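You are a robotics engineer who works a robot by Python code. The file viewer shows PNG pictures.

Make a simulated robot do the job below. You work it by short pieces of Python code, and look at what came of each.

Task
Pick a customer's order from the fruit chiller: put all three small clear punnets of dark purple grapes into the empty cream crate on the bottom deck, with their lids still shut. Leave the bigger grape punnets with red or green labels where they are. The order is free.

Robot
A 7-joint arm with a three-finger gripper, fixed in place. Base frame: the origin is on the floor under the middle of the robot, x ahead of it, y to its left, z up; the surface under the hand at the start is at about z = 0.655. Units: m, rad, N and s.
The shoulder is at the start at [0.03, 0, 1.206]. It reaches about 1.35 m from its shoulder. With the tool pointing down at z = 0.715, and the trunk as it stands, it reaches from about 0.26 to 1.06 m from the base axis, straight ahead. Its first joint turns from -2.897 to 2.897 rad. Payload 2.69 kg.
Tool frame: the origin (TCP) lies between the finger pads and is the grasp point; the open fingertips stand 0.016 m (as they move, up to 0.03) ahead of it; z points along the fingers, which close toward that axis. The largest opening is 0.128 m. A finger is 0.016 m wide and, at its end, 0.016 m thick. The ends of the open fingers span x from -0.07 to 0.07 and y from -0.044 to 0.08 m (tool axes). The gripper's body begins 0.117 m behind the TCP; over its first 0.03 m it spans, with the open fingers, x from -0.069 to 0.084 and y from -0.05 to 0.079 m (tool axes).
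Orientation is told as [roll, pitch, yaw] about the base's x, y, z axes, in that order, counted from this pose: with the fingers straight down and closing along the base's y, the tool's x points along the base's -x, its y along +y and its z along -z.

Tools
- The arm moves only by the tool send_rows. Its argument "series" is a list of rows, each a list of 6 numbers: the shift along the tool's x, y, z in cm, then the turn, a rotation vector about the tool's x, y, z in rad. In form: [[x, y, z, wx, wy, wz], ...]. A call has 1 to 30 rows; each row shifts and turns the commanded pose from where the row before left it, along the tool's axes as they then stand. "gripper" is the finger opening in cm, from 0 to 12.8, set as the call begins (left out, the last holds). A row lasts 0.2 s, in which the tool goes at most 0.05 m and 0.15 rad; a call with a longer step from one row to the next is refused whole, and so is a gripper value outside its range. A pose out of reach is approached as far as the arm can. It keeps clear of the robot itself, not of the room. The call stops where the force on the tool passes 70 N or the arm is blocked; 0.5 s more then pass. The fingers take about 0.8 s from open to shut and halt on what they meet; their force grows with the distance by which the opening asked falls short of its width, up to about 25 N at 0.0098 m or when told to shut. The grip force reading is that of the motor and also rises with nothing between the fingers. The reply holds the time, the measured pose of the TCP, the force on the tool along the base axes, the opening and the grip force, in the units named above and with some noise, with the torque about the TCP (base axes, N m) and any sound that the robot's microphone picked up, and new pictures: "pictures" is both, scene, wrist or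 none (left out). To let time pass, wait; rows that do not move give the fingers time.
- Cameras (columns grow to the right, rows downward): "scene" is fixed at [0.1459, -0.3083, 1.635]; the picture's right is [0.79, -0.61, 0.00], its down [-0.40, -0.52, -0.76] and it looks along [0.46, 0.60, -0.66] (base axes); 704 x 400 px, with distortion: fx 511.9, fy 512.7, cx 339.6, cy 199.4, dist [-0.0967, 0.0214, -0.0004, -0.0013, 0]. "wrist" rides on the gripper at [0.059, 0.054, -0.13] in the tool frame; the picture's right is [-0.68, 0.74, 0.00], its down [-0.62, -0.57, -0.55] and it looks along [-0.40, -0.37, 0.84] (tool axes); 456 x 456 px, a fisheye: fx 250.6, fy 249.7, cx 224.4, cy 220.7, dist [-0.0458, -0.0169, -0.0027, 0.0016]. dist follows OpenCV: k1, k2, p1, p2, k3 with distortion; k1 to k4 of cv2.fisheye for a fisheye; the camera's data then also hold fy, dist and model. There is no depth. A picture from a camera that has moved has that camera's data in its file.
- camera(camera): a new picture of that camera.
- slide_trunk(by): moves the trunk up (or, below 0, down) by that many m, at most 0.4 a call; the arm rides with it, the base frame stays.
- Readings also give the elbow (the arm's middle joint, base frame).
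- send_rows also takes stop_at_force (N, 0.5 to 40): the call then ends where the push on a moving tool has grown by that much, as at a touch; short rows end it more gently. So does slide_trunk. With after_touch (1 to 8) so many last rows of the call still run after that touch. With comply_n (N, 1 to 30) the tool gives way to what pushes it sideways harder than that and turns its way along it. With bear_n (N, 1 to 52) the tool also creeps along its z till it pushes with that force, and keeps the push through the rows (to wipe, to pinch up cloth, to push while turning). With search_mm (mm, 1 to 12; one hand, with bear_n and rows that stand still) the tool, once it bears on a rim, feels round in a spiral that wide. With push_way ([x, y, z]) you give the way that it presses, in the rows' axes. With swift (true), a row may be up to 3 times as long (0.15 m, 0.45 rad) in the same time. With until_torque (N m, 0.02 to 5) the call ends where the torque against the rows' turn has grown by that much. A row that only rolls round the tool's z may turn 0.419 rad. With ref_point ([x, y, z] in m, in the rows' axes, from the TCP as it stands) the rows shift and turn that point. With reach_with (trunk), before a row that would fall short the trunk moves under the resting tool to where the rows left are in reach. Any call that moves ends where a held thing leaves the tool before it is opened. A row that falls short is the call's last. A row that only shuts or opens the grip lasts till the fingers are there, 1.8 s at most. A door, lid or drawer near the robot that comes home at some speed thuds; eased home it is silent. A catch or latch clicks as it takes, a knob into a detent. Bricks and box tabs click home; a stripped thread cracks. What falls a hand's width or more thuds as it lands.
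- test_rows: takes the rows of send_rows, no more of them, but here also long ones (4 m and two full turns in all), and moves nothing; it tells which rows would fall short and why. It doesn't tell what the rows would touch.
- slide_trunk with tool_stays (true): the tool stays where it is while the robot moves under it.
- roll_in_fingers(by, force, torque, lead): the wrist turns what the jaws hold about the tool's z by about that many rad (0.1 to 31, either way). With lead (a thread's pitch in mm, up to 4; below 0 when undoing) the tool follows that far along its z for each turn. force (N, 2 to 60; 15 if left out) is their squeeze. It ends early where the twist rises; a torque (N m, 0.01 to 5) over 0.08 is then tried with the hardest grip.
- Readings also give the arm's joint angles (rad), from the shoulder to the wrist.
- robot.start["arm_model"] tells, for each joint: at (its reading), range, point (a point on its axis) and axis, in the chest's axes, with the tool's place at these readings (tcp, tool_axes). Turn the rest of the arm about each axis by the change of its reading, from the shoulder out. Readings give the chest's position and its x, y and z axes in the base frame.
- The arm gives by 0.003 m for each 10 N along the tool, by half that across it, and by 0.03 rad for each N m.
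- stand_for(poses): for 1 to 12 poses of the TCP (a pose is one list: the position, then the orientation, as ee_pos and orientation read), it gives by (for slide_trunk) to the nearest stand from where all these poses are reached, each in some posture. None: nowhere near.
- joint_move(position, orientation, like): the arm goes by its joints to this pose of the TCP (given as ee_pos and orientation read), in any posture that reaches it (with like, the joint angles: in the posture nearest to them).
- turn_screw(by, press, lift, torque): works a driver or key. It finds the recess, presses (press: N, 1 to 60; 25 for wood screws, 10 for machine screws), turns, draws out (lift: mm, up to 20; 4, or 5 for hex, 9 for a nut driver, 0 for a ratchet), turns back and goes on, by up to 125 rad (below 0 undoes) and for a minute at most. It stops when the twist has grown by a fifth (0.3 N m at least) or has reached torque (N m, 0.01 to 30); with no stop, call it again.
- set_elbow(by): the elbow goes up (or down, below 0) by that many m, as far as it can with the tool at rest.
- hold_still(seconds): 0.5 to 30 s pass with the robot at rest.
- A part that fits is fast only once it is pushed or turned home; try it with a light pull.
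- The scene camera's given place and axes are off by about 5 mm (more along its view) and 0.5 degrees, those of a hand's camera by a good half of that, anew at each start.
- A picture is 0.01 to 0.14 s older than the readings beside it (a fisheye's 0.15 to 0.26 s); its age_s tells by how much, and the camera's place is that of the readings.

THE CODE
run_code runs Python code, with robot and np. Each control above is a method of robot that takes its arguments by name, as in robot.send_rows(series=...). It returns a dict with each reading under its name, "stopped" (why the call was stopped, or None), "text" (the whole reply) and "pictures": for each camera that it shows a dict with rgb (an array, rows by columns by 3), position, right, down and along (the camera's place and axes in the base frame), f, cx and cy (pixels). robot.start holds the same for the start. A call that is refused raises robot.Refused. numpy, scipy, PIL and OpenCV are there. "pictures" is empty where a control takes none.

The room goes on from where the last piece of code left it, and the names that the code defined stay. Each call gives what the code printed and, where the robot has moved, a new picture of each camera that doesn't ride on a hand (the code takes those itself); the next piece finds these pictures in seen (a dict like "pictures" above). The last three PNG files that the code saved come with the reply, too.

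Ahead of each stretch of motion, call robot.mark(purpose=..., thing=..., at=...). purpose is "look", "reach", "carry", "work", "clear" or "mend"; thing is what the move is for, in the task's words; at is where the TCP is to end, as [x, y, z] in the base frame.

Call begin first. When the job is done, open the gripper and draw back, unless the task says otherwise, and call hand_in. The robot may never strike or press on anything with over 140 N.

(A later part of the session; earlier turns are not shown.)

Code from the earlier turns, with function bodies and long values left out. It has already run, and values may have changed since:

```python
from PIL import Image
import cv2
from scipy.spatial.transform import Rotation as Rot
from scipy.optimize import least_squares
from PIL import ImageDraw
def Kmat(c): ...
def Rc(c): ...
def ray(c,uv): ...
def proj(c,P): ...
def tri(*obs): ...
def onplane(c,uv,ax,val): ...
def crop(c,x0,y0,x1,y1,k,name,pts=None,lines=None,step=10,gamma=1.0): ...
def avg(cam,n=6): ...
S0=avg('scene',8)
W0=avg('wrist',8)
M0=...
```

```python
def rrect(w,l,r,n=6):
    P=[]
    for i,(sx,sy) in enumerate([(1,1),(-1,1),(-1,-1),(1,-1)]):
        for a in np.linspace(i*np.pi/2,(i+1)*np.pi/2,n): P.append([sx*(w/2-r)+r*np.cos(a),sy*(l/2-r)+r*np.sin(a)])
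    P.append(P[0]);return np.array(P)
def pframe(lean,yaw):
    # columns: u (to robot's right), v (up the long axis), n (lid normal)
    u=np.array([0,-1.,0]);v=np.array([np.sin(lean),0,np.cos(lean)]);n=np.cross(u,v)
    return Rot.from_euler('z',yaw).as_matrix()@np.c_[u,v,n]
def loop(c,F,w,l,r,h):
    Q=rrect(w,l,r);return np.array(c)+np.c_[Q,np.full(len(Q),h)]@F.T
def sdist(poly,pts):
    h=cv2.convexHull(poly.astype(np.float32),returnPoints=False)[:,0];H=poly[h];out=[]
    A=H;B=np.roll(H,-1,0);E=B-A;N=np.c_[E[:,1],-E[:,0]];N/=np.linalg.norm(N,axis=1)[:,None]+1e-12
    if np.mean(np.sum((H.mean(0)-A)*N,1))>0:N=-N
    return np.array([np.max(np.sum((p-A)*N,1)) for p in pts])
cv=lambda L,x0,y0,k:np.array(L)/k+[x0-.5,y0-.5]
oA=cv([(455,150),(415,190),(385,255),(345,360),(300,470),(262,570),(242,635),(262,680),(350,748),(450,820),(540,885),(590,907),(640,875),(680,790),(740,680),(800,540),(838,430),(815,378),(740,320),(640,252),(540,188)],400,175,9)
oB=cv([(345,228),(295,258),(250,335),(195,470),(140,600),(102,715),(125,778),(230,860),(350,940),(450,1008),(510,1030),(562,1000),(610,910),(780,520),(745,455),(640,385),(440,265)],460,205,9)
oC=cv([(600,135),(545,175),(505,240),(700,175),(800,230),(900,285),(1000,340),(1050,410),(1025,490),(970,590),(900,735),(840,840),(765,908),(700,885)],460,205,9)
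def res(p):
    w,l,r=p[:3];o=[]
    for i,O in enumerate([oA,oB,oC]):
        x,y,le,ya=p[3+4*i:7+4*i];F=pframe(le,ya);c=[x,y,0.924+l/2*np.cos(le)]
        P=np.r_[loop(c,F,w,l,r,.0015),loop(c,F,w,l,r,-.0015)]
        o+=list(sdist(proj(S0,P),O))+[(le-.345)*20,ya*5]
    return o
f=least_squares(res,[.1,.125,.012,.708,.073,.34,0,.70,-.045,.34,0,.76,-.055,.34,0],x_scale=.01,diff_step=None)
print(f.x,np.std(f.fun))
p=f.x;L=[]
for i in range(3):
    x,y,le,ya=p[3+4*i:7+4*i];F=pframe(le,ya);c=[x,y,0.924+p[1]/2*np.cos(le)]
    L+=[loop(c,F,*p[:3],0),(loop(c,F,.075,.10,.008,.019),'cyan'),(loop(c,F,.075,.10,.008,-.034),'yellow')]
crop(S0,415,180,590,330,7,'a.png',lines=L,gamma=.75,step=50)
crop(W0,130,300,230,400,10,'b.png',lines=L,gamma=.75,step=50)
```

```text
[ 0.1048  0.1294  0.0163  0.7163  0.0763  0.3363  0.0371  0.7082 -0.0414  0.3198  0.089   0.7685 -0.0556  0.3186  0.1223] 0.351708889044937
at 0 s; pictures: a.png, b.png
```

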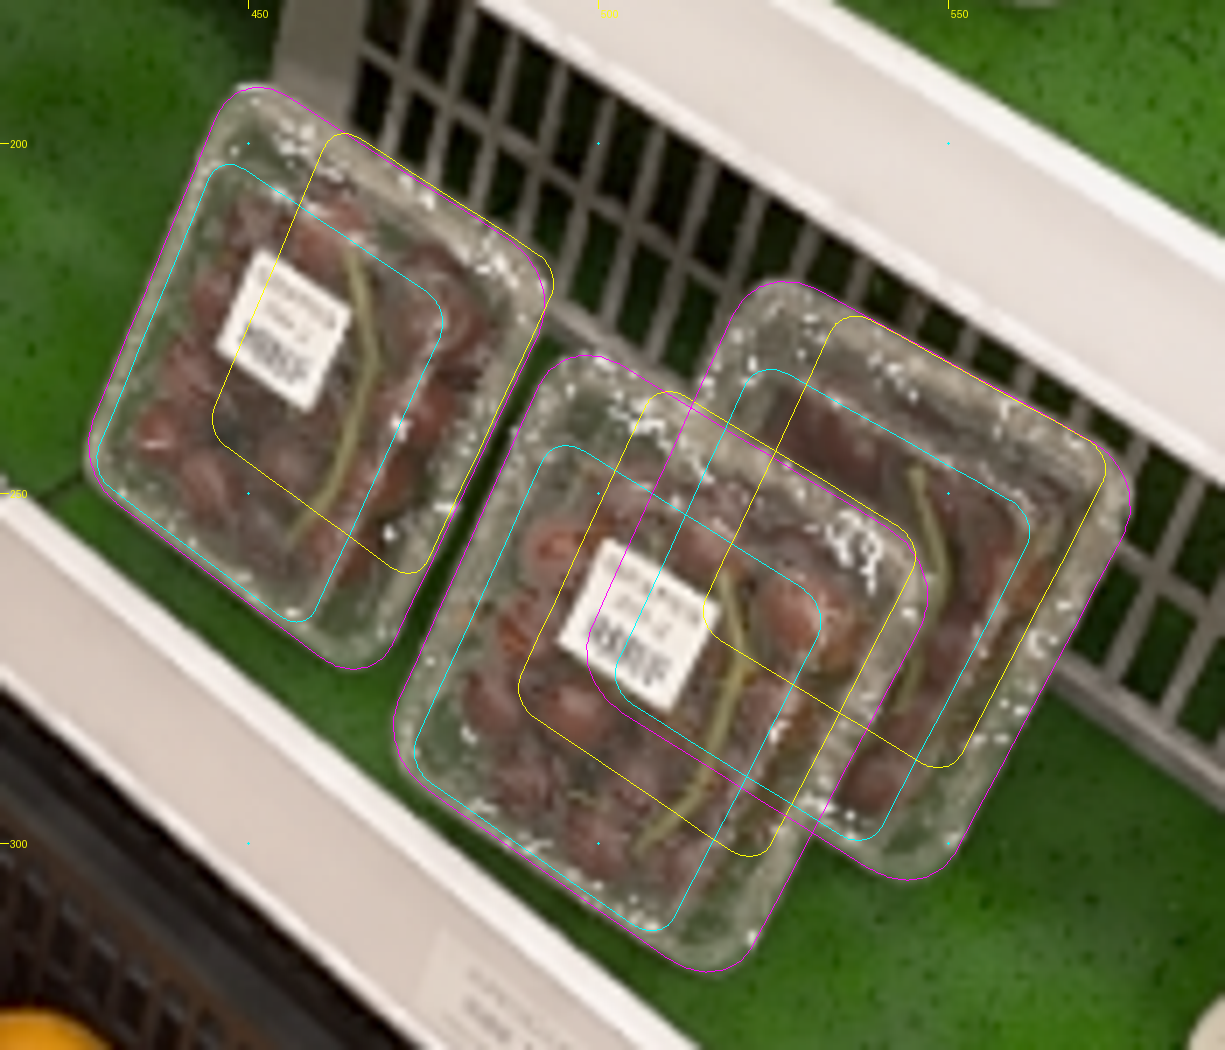

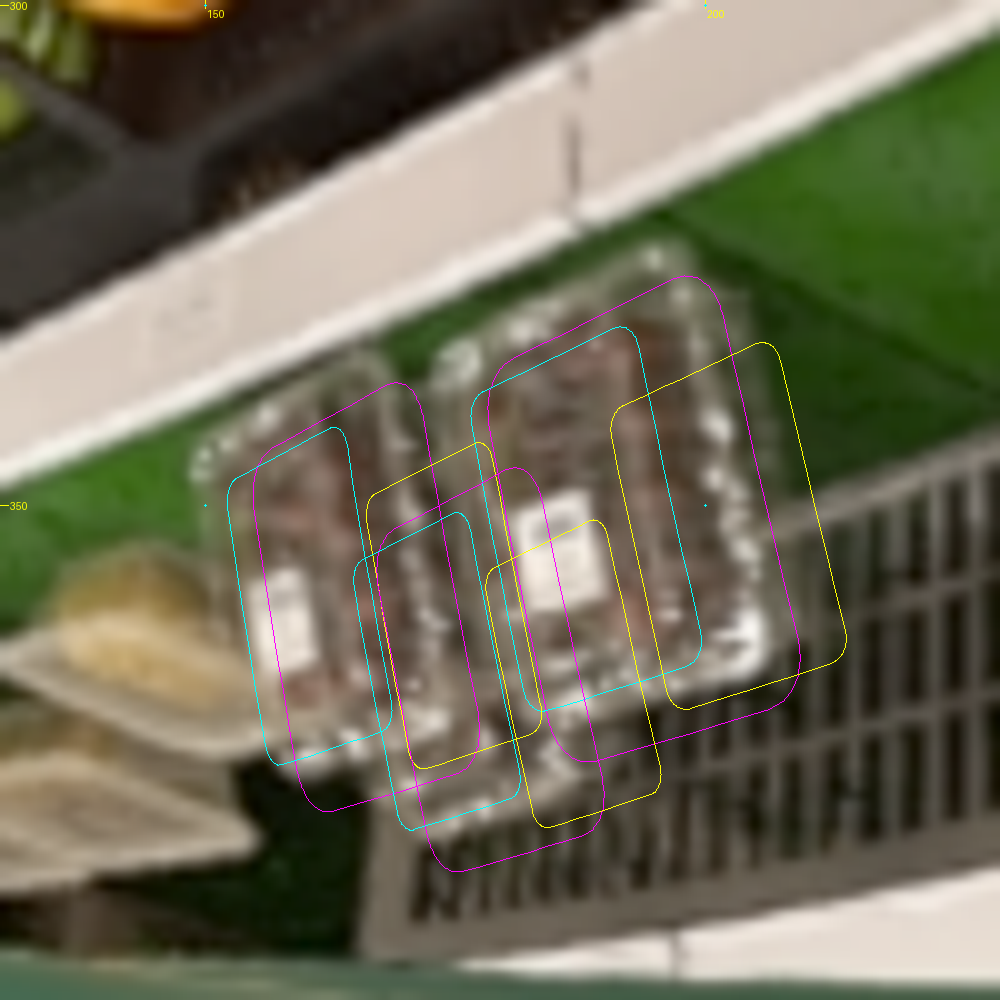

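```python
R0=np.diag([-1.,1,-1])
def Rof(o): return Rot.from_euler('xyz',o).as_matrix()@R0
def oof(R): return Rot.from_matrix(R@R0.T).as_euler('xyz')
def state(n=4):
    L=[robot.camera(camera='wrist') for _ in range(n)]
    return L
r=robot.camera(camera='wrist');print(r.keys())
def toolR(F): return np.c_[-F[:,0],F[:,1],-F[:,2]]
def rows_of(poses):
    out=[]
    for (p,R),(q,Q) in zip(poses[:-1],poses[1:]):
        out.append([float(x) for x in np.r_[R.T@(q-p)*100,Rot.from_matrix(R.T@Q).as_rotvec()]])
    return out
from scipy.ndimage import gaussian_filter1d
from scipy.spatial.transform import Slerp
def path(way,v=0.04,w=0.12,blend=0.8,ramp=2.0):
    # way: list of (p,R[,speed]); returns poses, one per row, with rounded corners and eased ends
    T=[0]
    for a,b in zip(way[:-1],way[1:]):
        vv=b[2] if len(b)>2 else v
        T.append(T[-1]+max(np.linalg.norm(np.array(b[0])-a[0])/vv,Rot.from_matrix(a[1].T@b[1]).magnitude()/w,1e-3))
    dt=0.05;pad=3*blend;t=np.arange(-pad,T[-1]+pad+dt,dt);tc=np.clip(t,0,T[-1])
    P=np.array([np.interp(tc,T,[x[0][i] for x in way]) for i in range(3)]).T
    Q=Slerp(T,Rot.from_matrix([x[1] for x in way]))(tc).as_quat()
    for i in range(1,len(Q)):
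        if Q[i]@Q[i-1]<0:Q[i]*=-1
    P=gaussian_filter1d(P,blend/dt,axis=0,mode='nearest');Q=gaussian_filter1d(Q,blend/dt,axis=0,mode='nearest')
    e=1.5*blend;n=int(np.ceil(T[-1]+2*e));ts=np.linspace(-e,T[-1]+e,n+1)
    ip=lambda A,s:np.array([np.interp(s,t,A[:,i]) for i in range(A.shape[1])])
    out=[(ip(P,s),Rot.from_quat(ip(Q,s)).as_matrix()) for s in ts]
    out[0]=(np.array(way[0][0],float),way[0][1]);out[-1]=(np.array(way[-1][0],float),way[-1][1])
    return out
AM=robot.start['arm_model']
def fk(q,chest):
    Rr=np.eye(3);tt=np.zeros(3);pts=[]
    for i in range(7):
        p=np.array(AM['point'][i]);a=np.array(AM['axis'][i]);pts.append(Rr@p+tt+chest)
        Q=Rot.from_rotvec(a/np.linalg.norm(a)*(q[i]-AM['at'][i])).as_matrix()
        tt=tt+Rr@(p-Q@p);Rr=Rr@Q
    return np.array(pts),Rr@np.array(AM['tcp'])+tt+chest,Rr@np.array(AM['tool_axes']).T
FB=pframe(.33,.06);cB=np.array([.700,-.044,.985]);RB=toolR(FB)
preB=cB+FB[:,2]*0.13+FB[:,1]*0.004
print(preB,oof(RB))
p0=np.array(robot.start['ee_pos']);Rs=Rof(robot.start['orientation'])
P=path([(p0,Rs),(preB,RB)]);print(len(P))
print(robot.test_rows(series=rows_of(P))['text'])
ps=[list(preB)+list(oof(RB)),list(cB)+list(oof(RB)),[.525,.76,.695,0,0,-1.83],[.525,.76,.85,0,0,-1.83]]
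print(robot.stand_for(poses=[[float(x) for x in p] for p in ps])['text'])
ps+=[[.565,.915,.695,0.08,0,-1.83],[.565,.915,.83,0.08,0,-1.83]]
print(robot.stand_for(poses=[[float(x) for x in p] for p in ps])['text'])
```

```text
dict_keys(['stopped', 'text', 'taken', 'pictures'])
[ 0.5785 -0.0513  1.0309] [ 1.2408  0.     -1.5108]
20
every row is in reach
by: 0.1
by: None
at 0 s; pictures: scene
```

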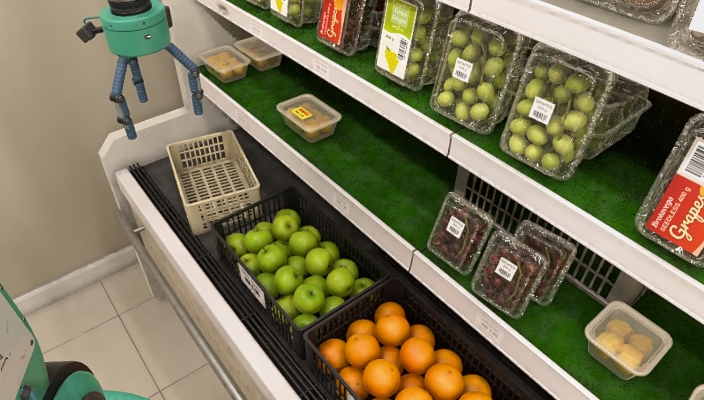

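```python
for p in ps+[[.556,.88,.695,0.08,0,-1.83],[.556,.88,.83,0.08,0,-1.83]]: print(np.array(p),robot.stand_for(poses=[[float(x) for x in p]])['text'])
RG=np.array(AM['range'])
def ik(p,R,chest,q0):
    def f(q):
        _,t,Q=fk(q,chest)
        return np.r_[(t-p)*100,Rot.from_matrix(Q@R.T).as_rotvec()*30,(q-q0)*.05]
    s=least_squares(f,np.clip(q0,RG[:,0]+1e-3,RG[:,1]-1e-3),bounds=(RG[:,0],RG[:,1]));return s.x,np.linalg.norm(s.fun[:6])
for zc in(1.206,1.106):
    q=np.array(AM['at']);ch=np.array([0,0,zc]);print(zc)
    for i,(p,R) in enumerate(P+[(cB,RB)]):
        q,e=ik(p,R,ch,q)
        if i%4==0 or i>18: print(p,q.round(2),round(e,2),fk(q,ch)[0][[2,3,5]].round(2).tolist())
```

```text
[ 0.5785 -0.0513  1.0309  1.2408  0.     -1.5108] by: 0.1
[ 0.7    -0.044   0.985   1.2408  0.     -1.5108] by: 0.0
[ 0.525  0.76   0.695  0.     0.    -1.83 ] by: -0.1
[ 0.525  0.76   0.85   0.     0.    -1.83 ] by: 0.0
[ 0.565  0.915  0.695  0.08   0.    -1.83 ] by: None
[ 0.565  0.915  0.83   0.08   0.    -1.83 ] by: None
[ 0.556  0.88   0.695  0.08   0.    -1.83 ] by: None
[ 0.556  0.88   0.83   0.08   0.    -1.83 ] by: None
1.206
[0.3683 0.5132 1.1638] [-0.99 -0.03  0.57  1.64 -0.    0.97  0.99] 0.0 [[0.03, -0.01, 1.48], [0.12, 0.14, 1.7], [0.37, 0.51, 1.44]]
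[0.4032 0.4195 1.1417] [-0.86 -0.25  0.66  1.87 -0.06  0.65  1.12] 0.0 [[-0.01, -0.05, 1.47], [0.08, 0.06, 1.71], [0.36, 0.38, 1.41]]
[0.4543 0.2824 1.1095] [-0.61 -0.51  0.81  2.11 -0.18  0.19  1.31] 0.0 [[-0.08, -0.08, 1.45], [0.02, -0.01, 1.7], [0.33, 0.21, 1.35]]
[0.5053 0.1453 1.0772] [-0.25 -0.59  0.96  2.24 -0.28 -0.33  1.45] 0.0 [[-0.12, -0.04, 1.44], [0.02, -0.0, 1.68], [0.31, 0.07, 1.26]]
[0.5563 0.0084 1.045 ] [ 0.11 -0.52  1.2   2.13 -0.34 -0.82  1.59] 0.0 [[-0.11, 0.02, 1.45], [0.1, -0.01, 1.63], [0.31, -0.03, 1.16]]
[ 0.5785 -0.0513  1.0309] [ 0.23 -0.45  1.3   2.03 -0.33 -0.99  1.66] 0.0 [[-0.09, 0.03, 1.45], [0.14, -0.03, 1.6], [0.31, -0.07, 1.12]]
[ 0.7   -0.044  0.985] [ 0.15 -0.18  1.32  1.7  -0.24 -0.96  1.64] 0.0 [[-0.02, 0.01, 1.48], [0.25, -0.03, 1.55], [0.44, -0.06, 1.08]]
1.106
[0.3683 0.5132 1.1638] [-0.99 -0.07  0.48  1.59 -0.    1.14  0.99] 0.0 [[0.02, -0.02, 1.38], [0.1, 0.11, 1.62], [0.37, 0.51, 1.44]]
[0.4032 0.4195 1.1417] [-0.86 -0.3   0.56  1.82 -0.05  0.84  1.11] 0.0 [[-0.02, -0.06, 1.37], [0.05, 0.03, 1.62], [0.36, 0.38, 1.41]]
[0.4543 0.2824 1.1095] [-0.61 -0.57  0.67  2.09 -0.08  0.41  1.22] 0.0 [[-0.09, -0.08, 1.34], [-0.03, -0.04, 1.61], [0.33, 0.21, 1.35]]
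[0.5053 0.1453 1.0772] [-0.25 -1.11  1.24  2.01  0.51  0.18  0.68] 0.0 [[-0.21, -0.06, 1.23], [-0.13, -0.04, 1.5], [0.31, 0.07, 1.26]]
[0.5563 0.0084 1.045 ] [ 0.12 -1.46  1.66  1.94  1.98  0.27 -0.64] 0.0 [[-0.24, 0.03, 1.14], [-0.15, 0.02, 1.4], [0.31, -0.03, 1.16]]
[ 0.5785 -0.0513  1.0309] [ 0.23 -1.27  1.66  1.91  2.49  0.47 -1.07] 0.0 [[-0.23, 0.06, 1.19], [-0.09, 0.03, 1.43], [0.31, -0.07, 1.12]]
[ 0.7   -0.044  0.985] [ 0.15 -0.76  1.66  1.56  2.78  0.58 -1.33] 0.0 [[-0.16, 0.03, 1.31], [0.08, -0.01, 1.44], [0.44, -0.06, 1.08]]
at 0 s; pictures: scene
```

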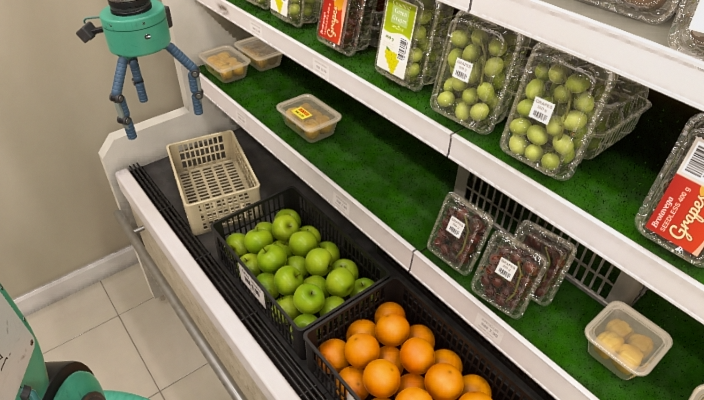

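```python
cc=np.array([.565,.832,.695]);ca=np.array([.258,.966,0]);cb=np.array([.966,-.258,0])
def downR(tb=0,ta=0):
    # tool down, long axis across the crate; tb leans the wrist toward the front, ta toward the near end
    return Rot.from_rotvec(-tb*ca+ta*cb).as_matrix()@Rof([0,0,-1.83])
print(downR(.1,0)[:,2],downR(0,.1)[:,2])
for s,tb,ta in [(-.078,0,0),(0,0,0),(.045,0,0),(.045,.1,0),(.045,.1,.1),(.078,.1,.1),(.078,.1,.2)]:
    t=cc+s*ca-.018*cb
    o=robot.test_rows(series=rows_of([(p0,Rs),(t+[0,0,.15],downR(tb,ta)),(t,downR(tb,ta))]))
    print(s,tb,ta,t,o['text'])
```

```text
[ 0.0964 -0.0258 -0.995 ] [ 0.0258  0.0964 -0.995 ]
-0.078 0 0 [0.5275 0.7613 0.695 ] every row is in reach
0 0 0 [0.5476 0.8366 0.695 ] every row is in reach
0.045 0 0 [0.5592 0.8801 0.695 ] every row is in reach
0.045 0.1 0 [0.5592 0.8801 0.695 ] every row is in reach
0.045 0.1 0.1 [0.5592 0.8801 0.695 ] every row is in reach
0.078 0.1 0.1 [0.5677 0.912  0.695 ] every row is in reach
0.078 0.1 0.2 [0.5677 0.912  0.695 ] every row is in reach
at 0 s; pictures: scene
```

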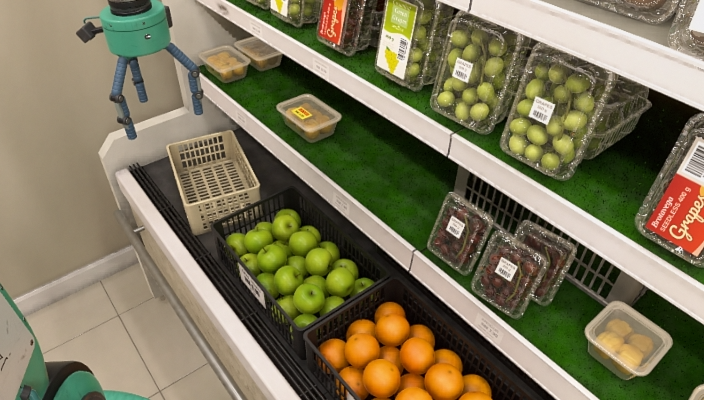

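```python
def show(r):
    print(r['stopped'],'|',r['text'].replace('\n','; '))
cur=None
def send(poses,tail=0,**kw):
    global cur,last
    rows=rows_of(poses)+[[0]*6]*tail
    last=robot.send_rows(series=rows,**kw);show(last)
    cur=poses[-1]
    pm,Rm=np.array(last['ee_pos']),Rof(last['orientation'])
    print('err mm',((pm-cur[0])*1000).round(1),'rot',Rot.from_matrix(cur[1].T@Rm).as_rotvec().round(4))
    return last
robot.mark(purpose='reach',thing='front right punnet of dark purple grapes',at=[float(x) for x in cB])
send(P)
W1=avg('wrist',8);S1=avg('scene',6)
print({k:v for k,v in W1.items() if k!='rgb'})
crop(W1,0,0,456,456,2,'a.png',step=50)
crop(W1,130,130,400,380,4,'b.png',step=20,gamma=.8)
```

```text
None | time: 4.3; ee_pos: [0.5772, -0.0522, 1.0299]; orientation: [1.24, 0.002, -1.512]; ft_force: [-0.2, 0.3, 0.2]; wrist_torque: [0.03, 0.0, 0.0]; opening: 0.1281; grip_force: 0.0; joint angles: [0.23, -0.391, 1.25, 2.056, -0.323, -1.025, 1.649]; elbow: [0.1593, -0.0316, 1.6062]; joints allow a turn about the tool's z of: [1.396, -4.712]; trunk travel left (down, up): [-0.153, 0.197]; chest position: [-0.0006, 0.0009, 1.2063]; chest axes: [[1.0, -0.0001, 0.0], [0.0001, 1.0, -0.0001], [0.0, 0.0001, 1.0]]
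err mm [-1.3 -0.9 -1. ] rot [ 0.0008 -0.0005  0.0023]
{'position': array([0.471 , 0.0019, 1.1219]), 'right': array([ 0.2793, -0.6629,  0.6947]), 'down': array([-0.6649, -0.6554, -0.3582]), 'along': array([ 0.6928, -0.3619, -0.6237]), 'f': 250.6, 'cx': 224.4, 'cy': 220.7, 'fy': 249.7, 'dist': array([-0.0458, -0.0169, -0.0027,  0.0016]), 'model': 'fisheye', 'age_s': 0.221}
at 4 s; pictures: scene, a.png, b.png
```

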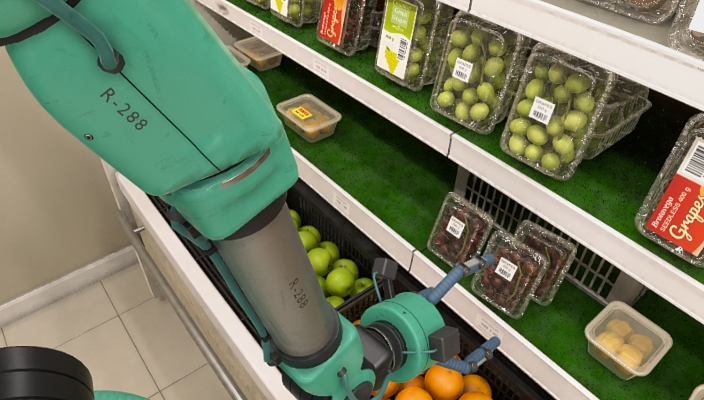

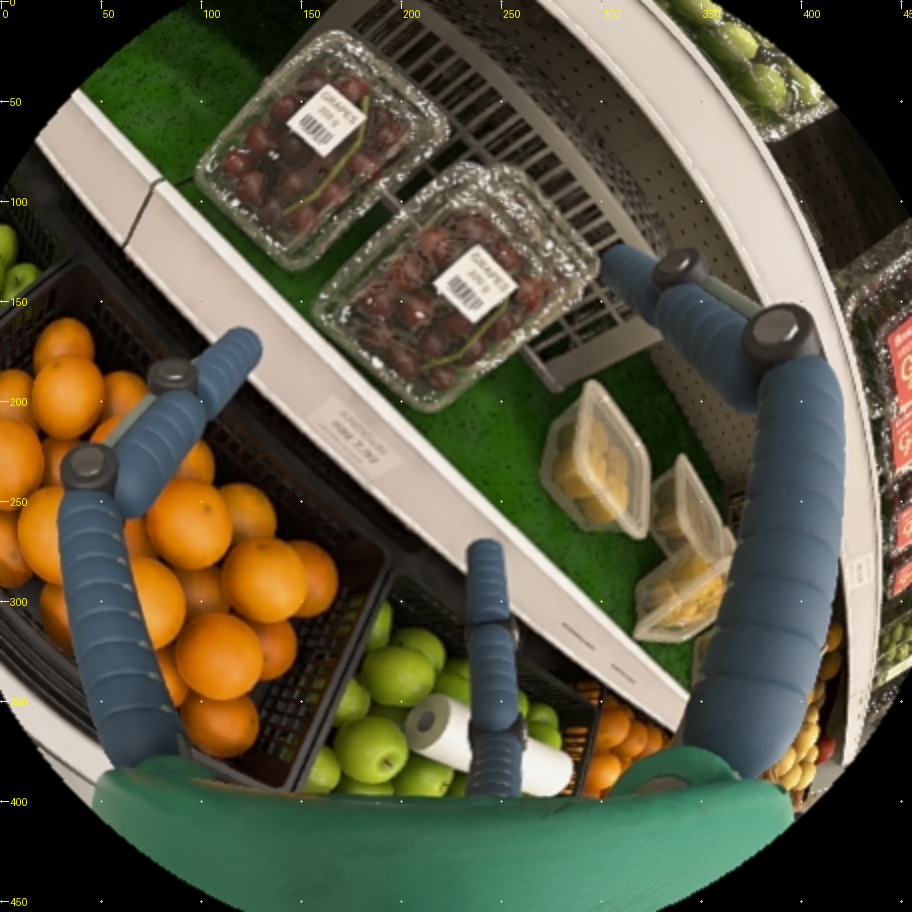

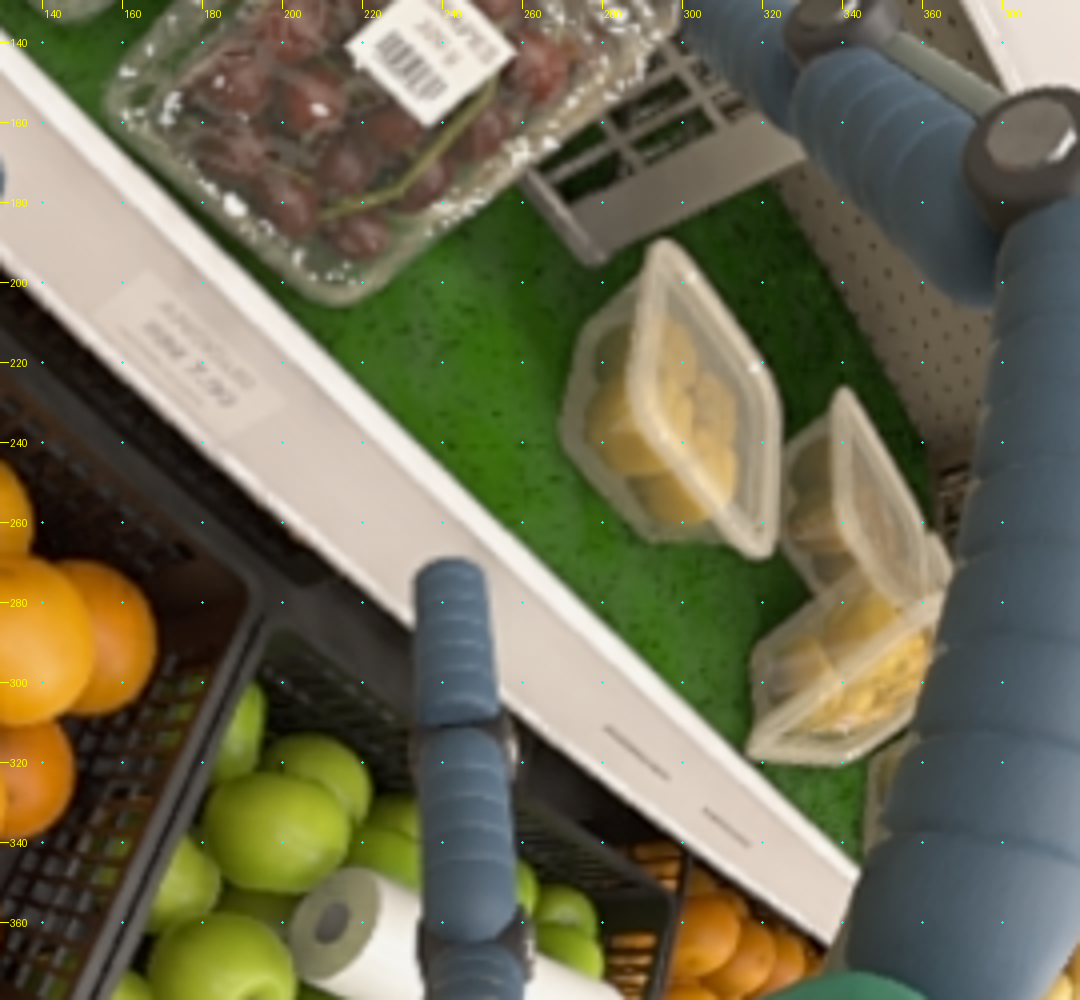

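```python
T1=(np.array(last['ee_pos']),Rof(last['orientation']))
def fingers(T,Rr=.072,tip=.016):
    L=[]
    for a in(90,210,330):
        c=Rr*np.array([np.cos(np.radians(a)),np.sin(np.radians(a))]);t=np.linspace(0,2*np.pi,17)
        for z in(tip,tip-.01,tip-.02):
            L.append(T[0]+np.c_[c[0]+.008*np.cos(t),c[1]+.008*np.sin(t),np.full(17,z)]@T[1].T)
    return L
crop(W1,145,70,315,215,7,'a.png',gamma=.8)
crop(W1,50,5,235,145,7,'b.png',gamma=.8)
crop(S1,360,240,520,400,7,'c.png',lines=fingers(T1))
```

```text
at 4 s; pictures: a.png, b.png, c.png
```

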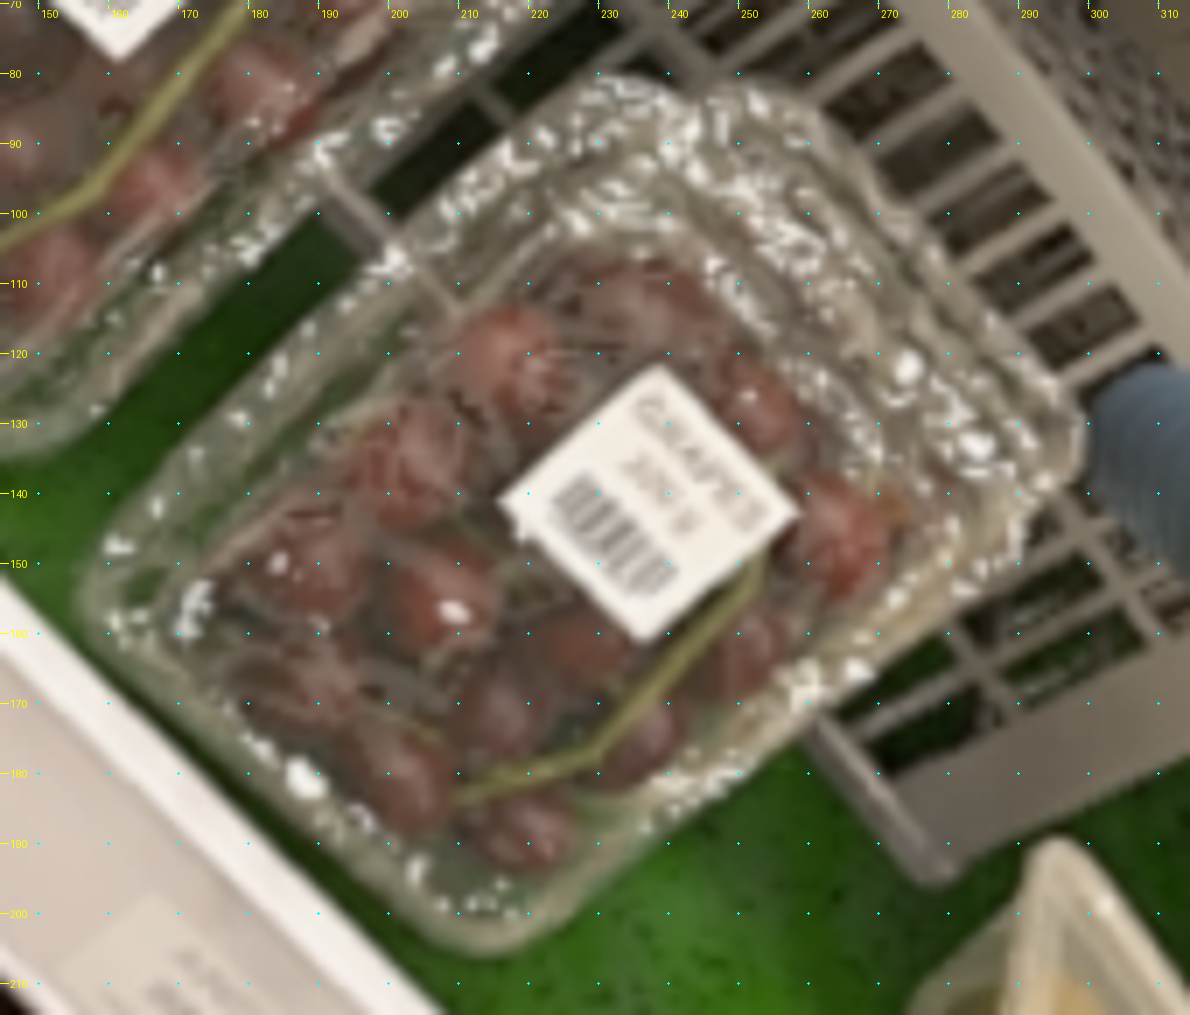

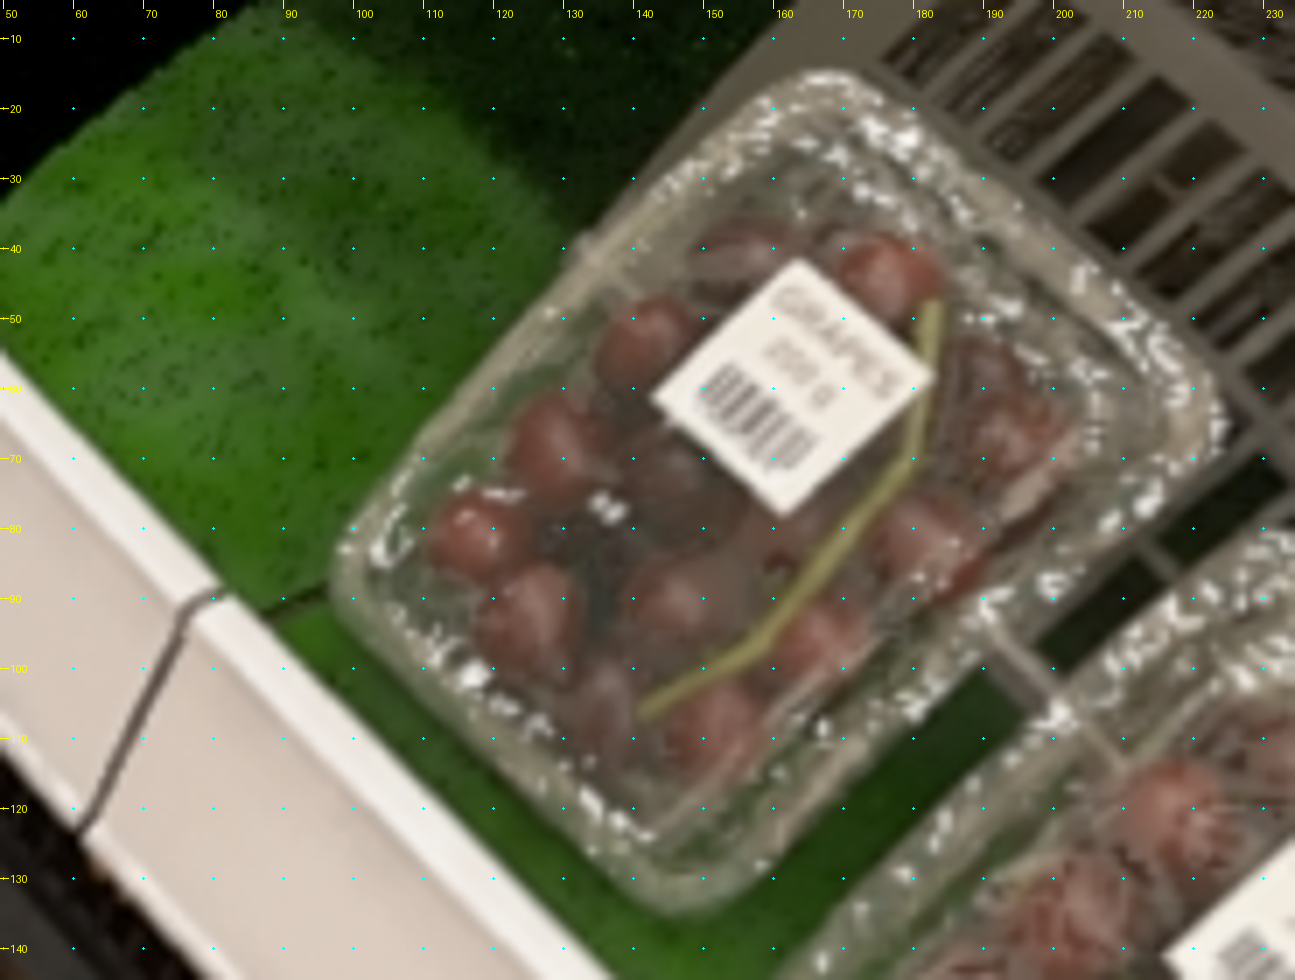

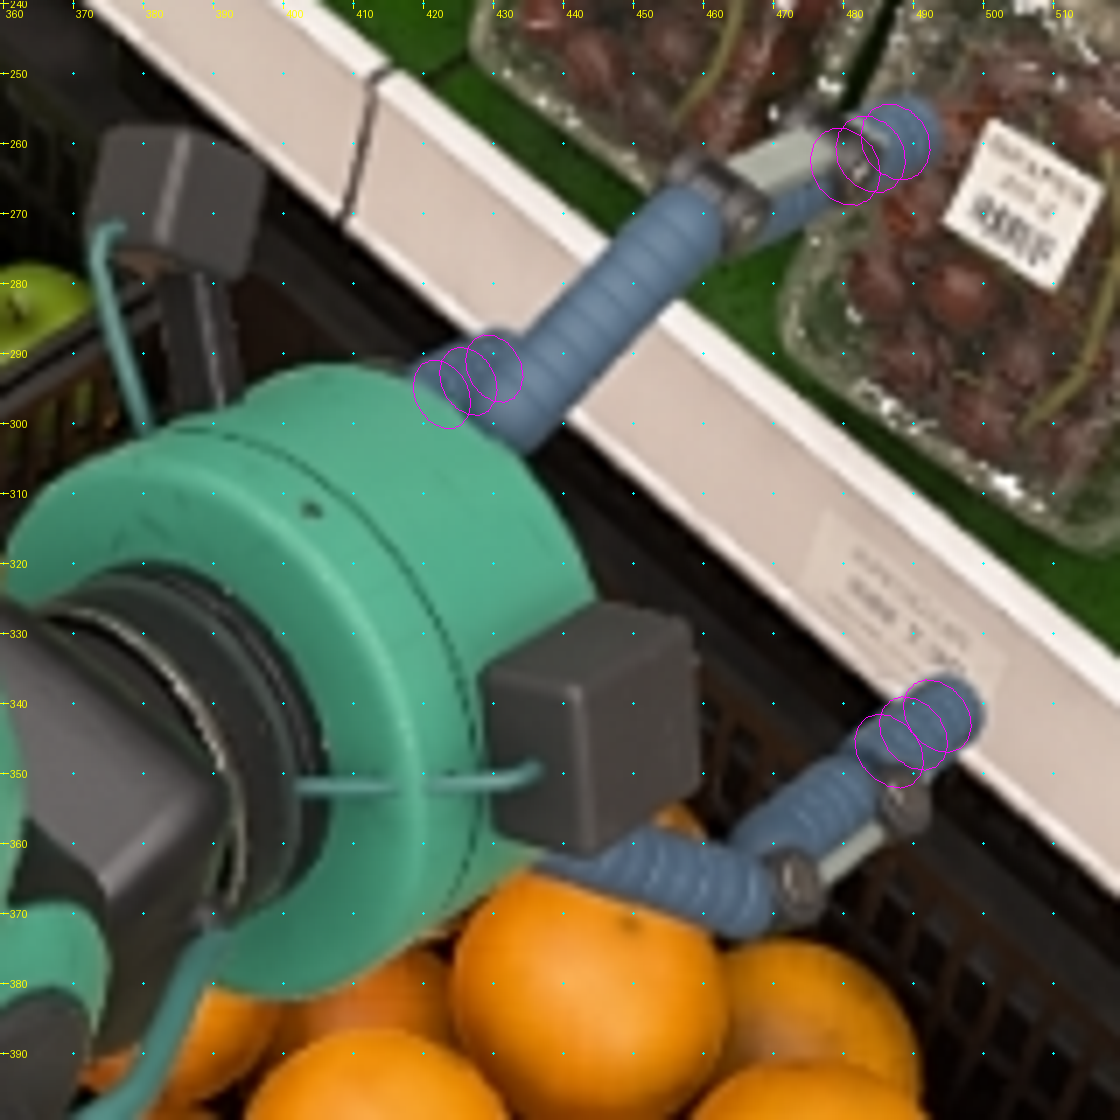

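```python
crop(W1,85,150,145,215,12,'a.png',lines=fingers(T1))
crop(W1,215,260,275,325,12,'b.png',lines=fingers(T1))
crop(W0,290,110,355,175,12,'c.png',lines=fingers((p0,Rs)))
```

```text
at 4 s; pictures: a.png, b.png, c.png
```

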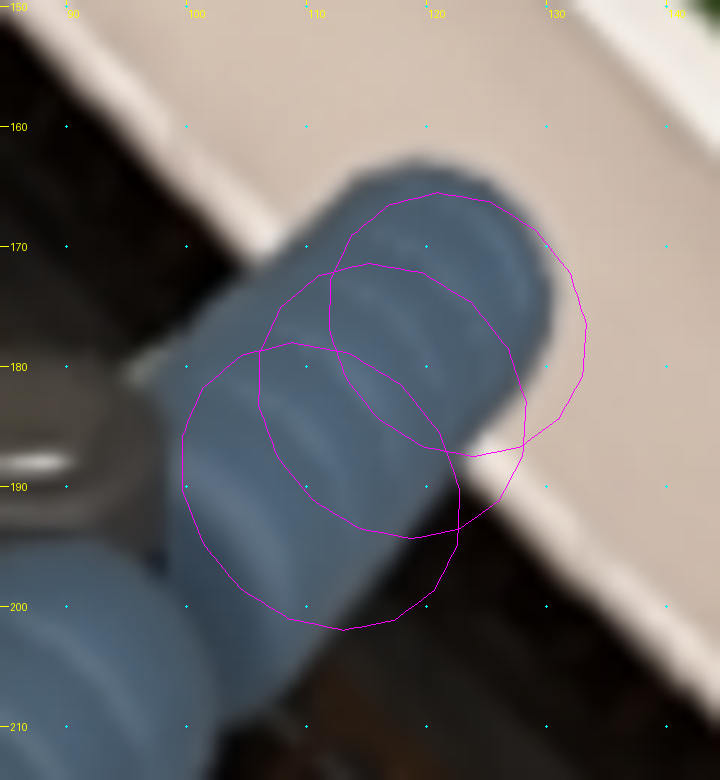

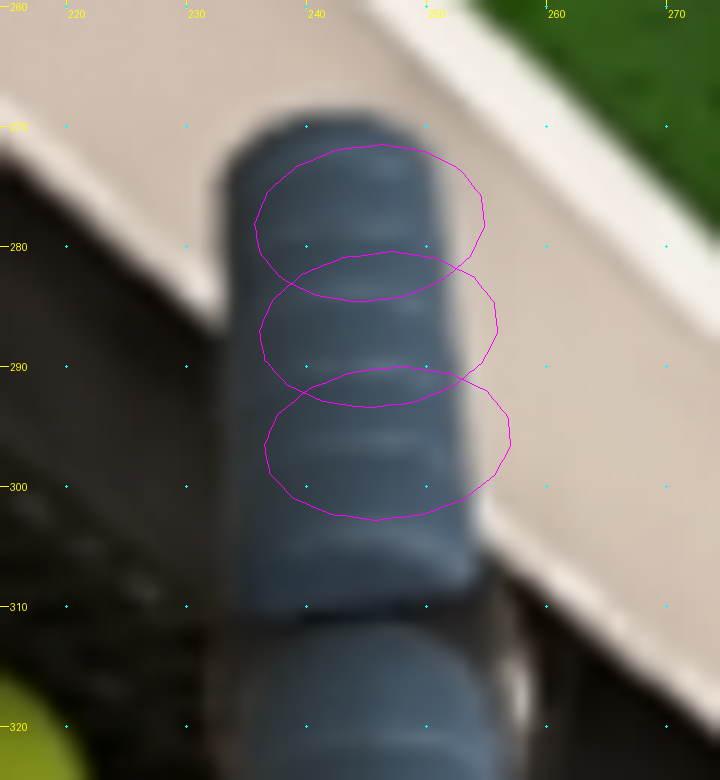

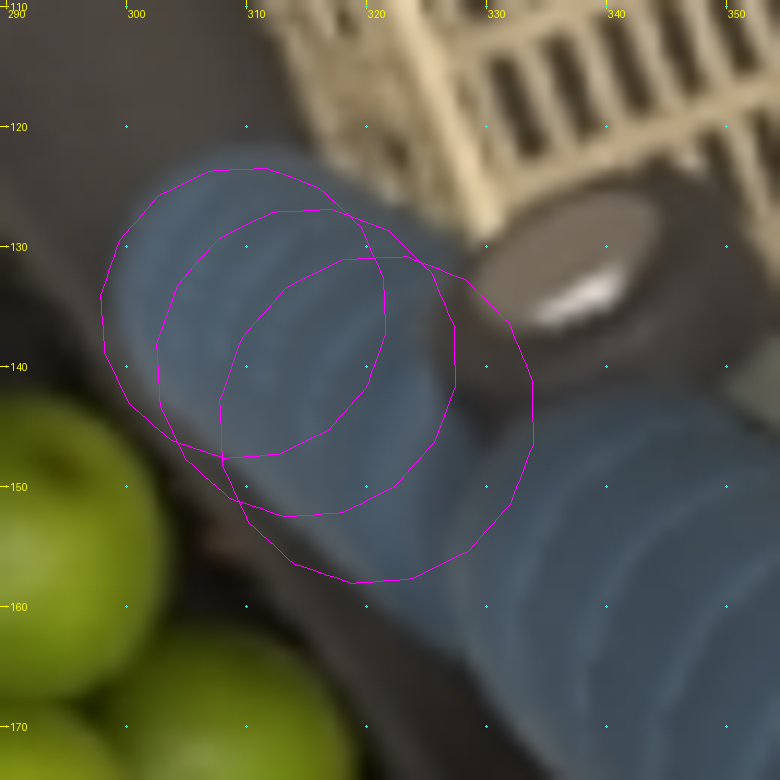

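```python
L=[robot.camera(camera='wrist')['pictures']['wrist'] for _ in range(8)]
print(np.std([l['position'] for l in L],0),np.std([l['along'] for l in L],0))
for W,T in((W0,(p0,Rs)),(W1,T1),(W1,cur)): print(T[1].T@(W['position']-T[0]),(T[1].T@Rc(W)).T.ravel())
print(fk(np.array(last['joint angles']),np.array(last['chest position']))[1])
crop(W1,50,5,235,145,7,'b.png',gamma=.8,step=500)
crop(S1,415,240,510,360,10,'c.png',step=10)
```

```text
[0. 0. 0.] [0. 0. 0.]
[ 0.0593  0.0556 -0.1294] [-0.6764  0.7365  0.0017 -0.6171 -0.5655 -0.547  -0.402  -0.3712  0.8371]
[ 0.0604  0.0535 -0.1271] [-0.6768  0.7362  0.0008 -0.6159 -0.5657 -0.5482 -0.4032 -0.3714  0.8363]
[ 0.0595  0.0523 -0.128 ] [-0.6785  0.7347  0.001  -0.6144 -0.5667 -0.549  -0.4028 -0.373   0.8358]
[ 0.5773 -0.0495  1.0308]
at 4 s; pictures: b.png, c.png
```

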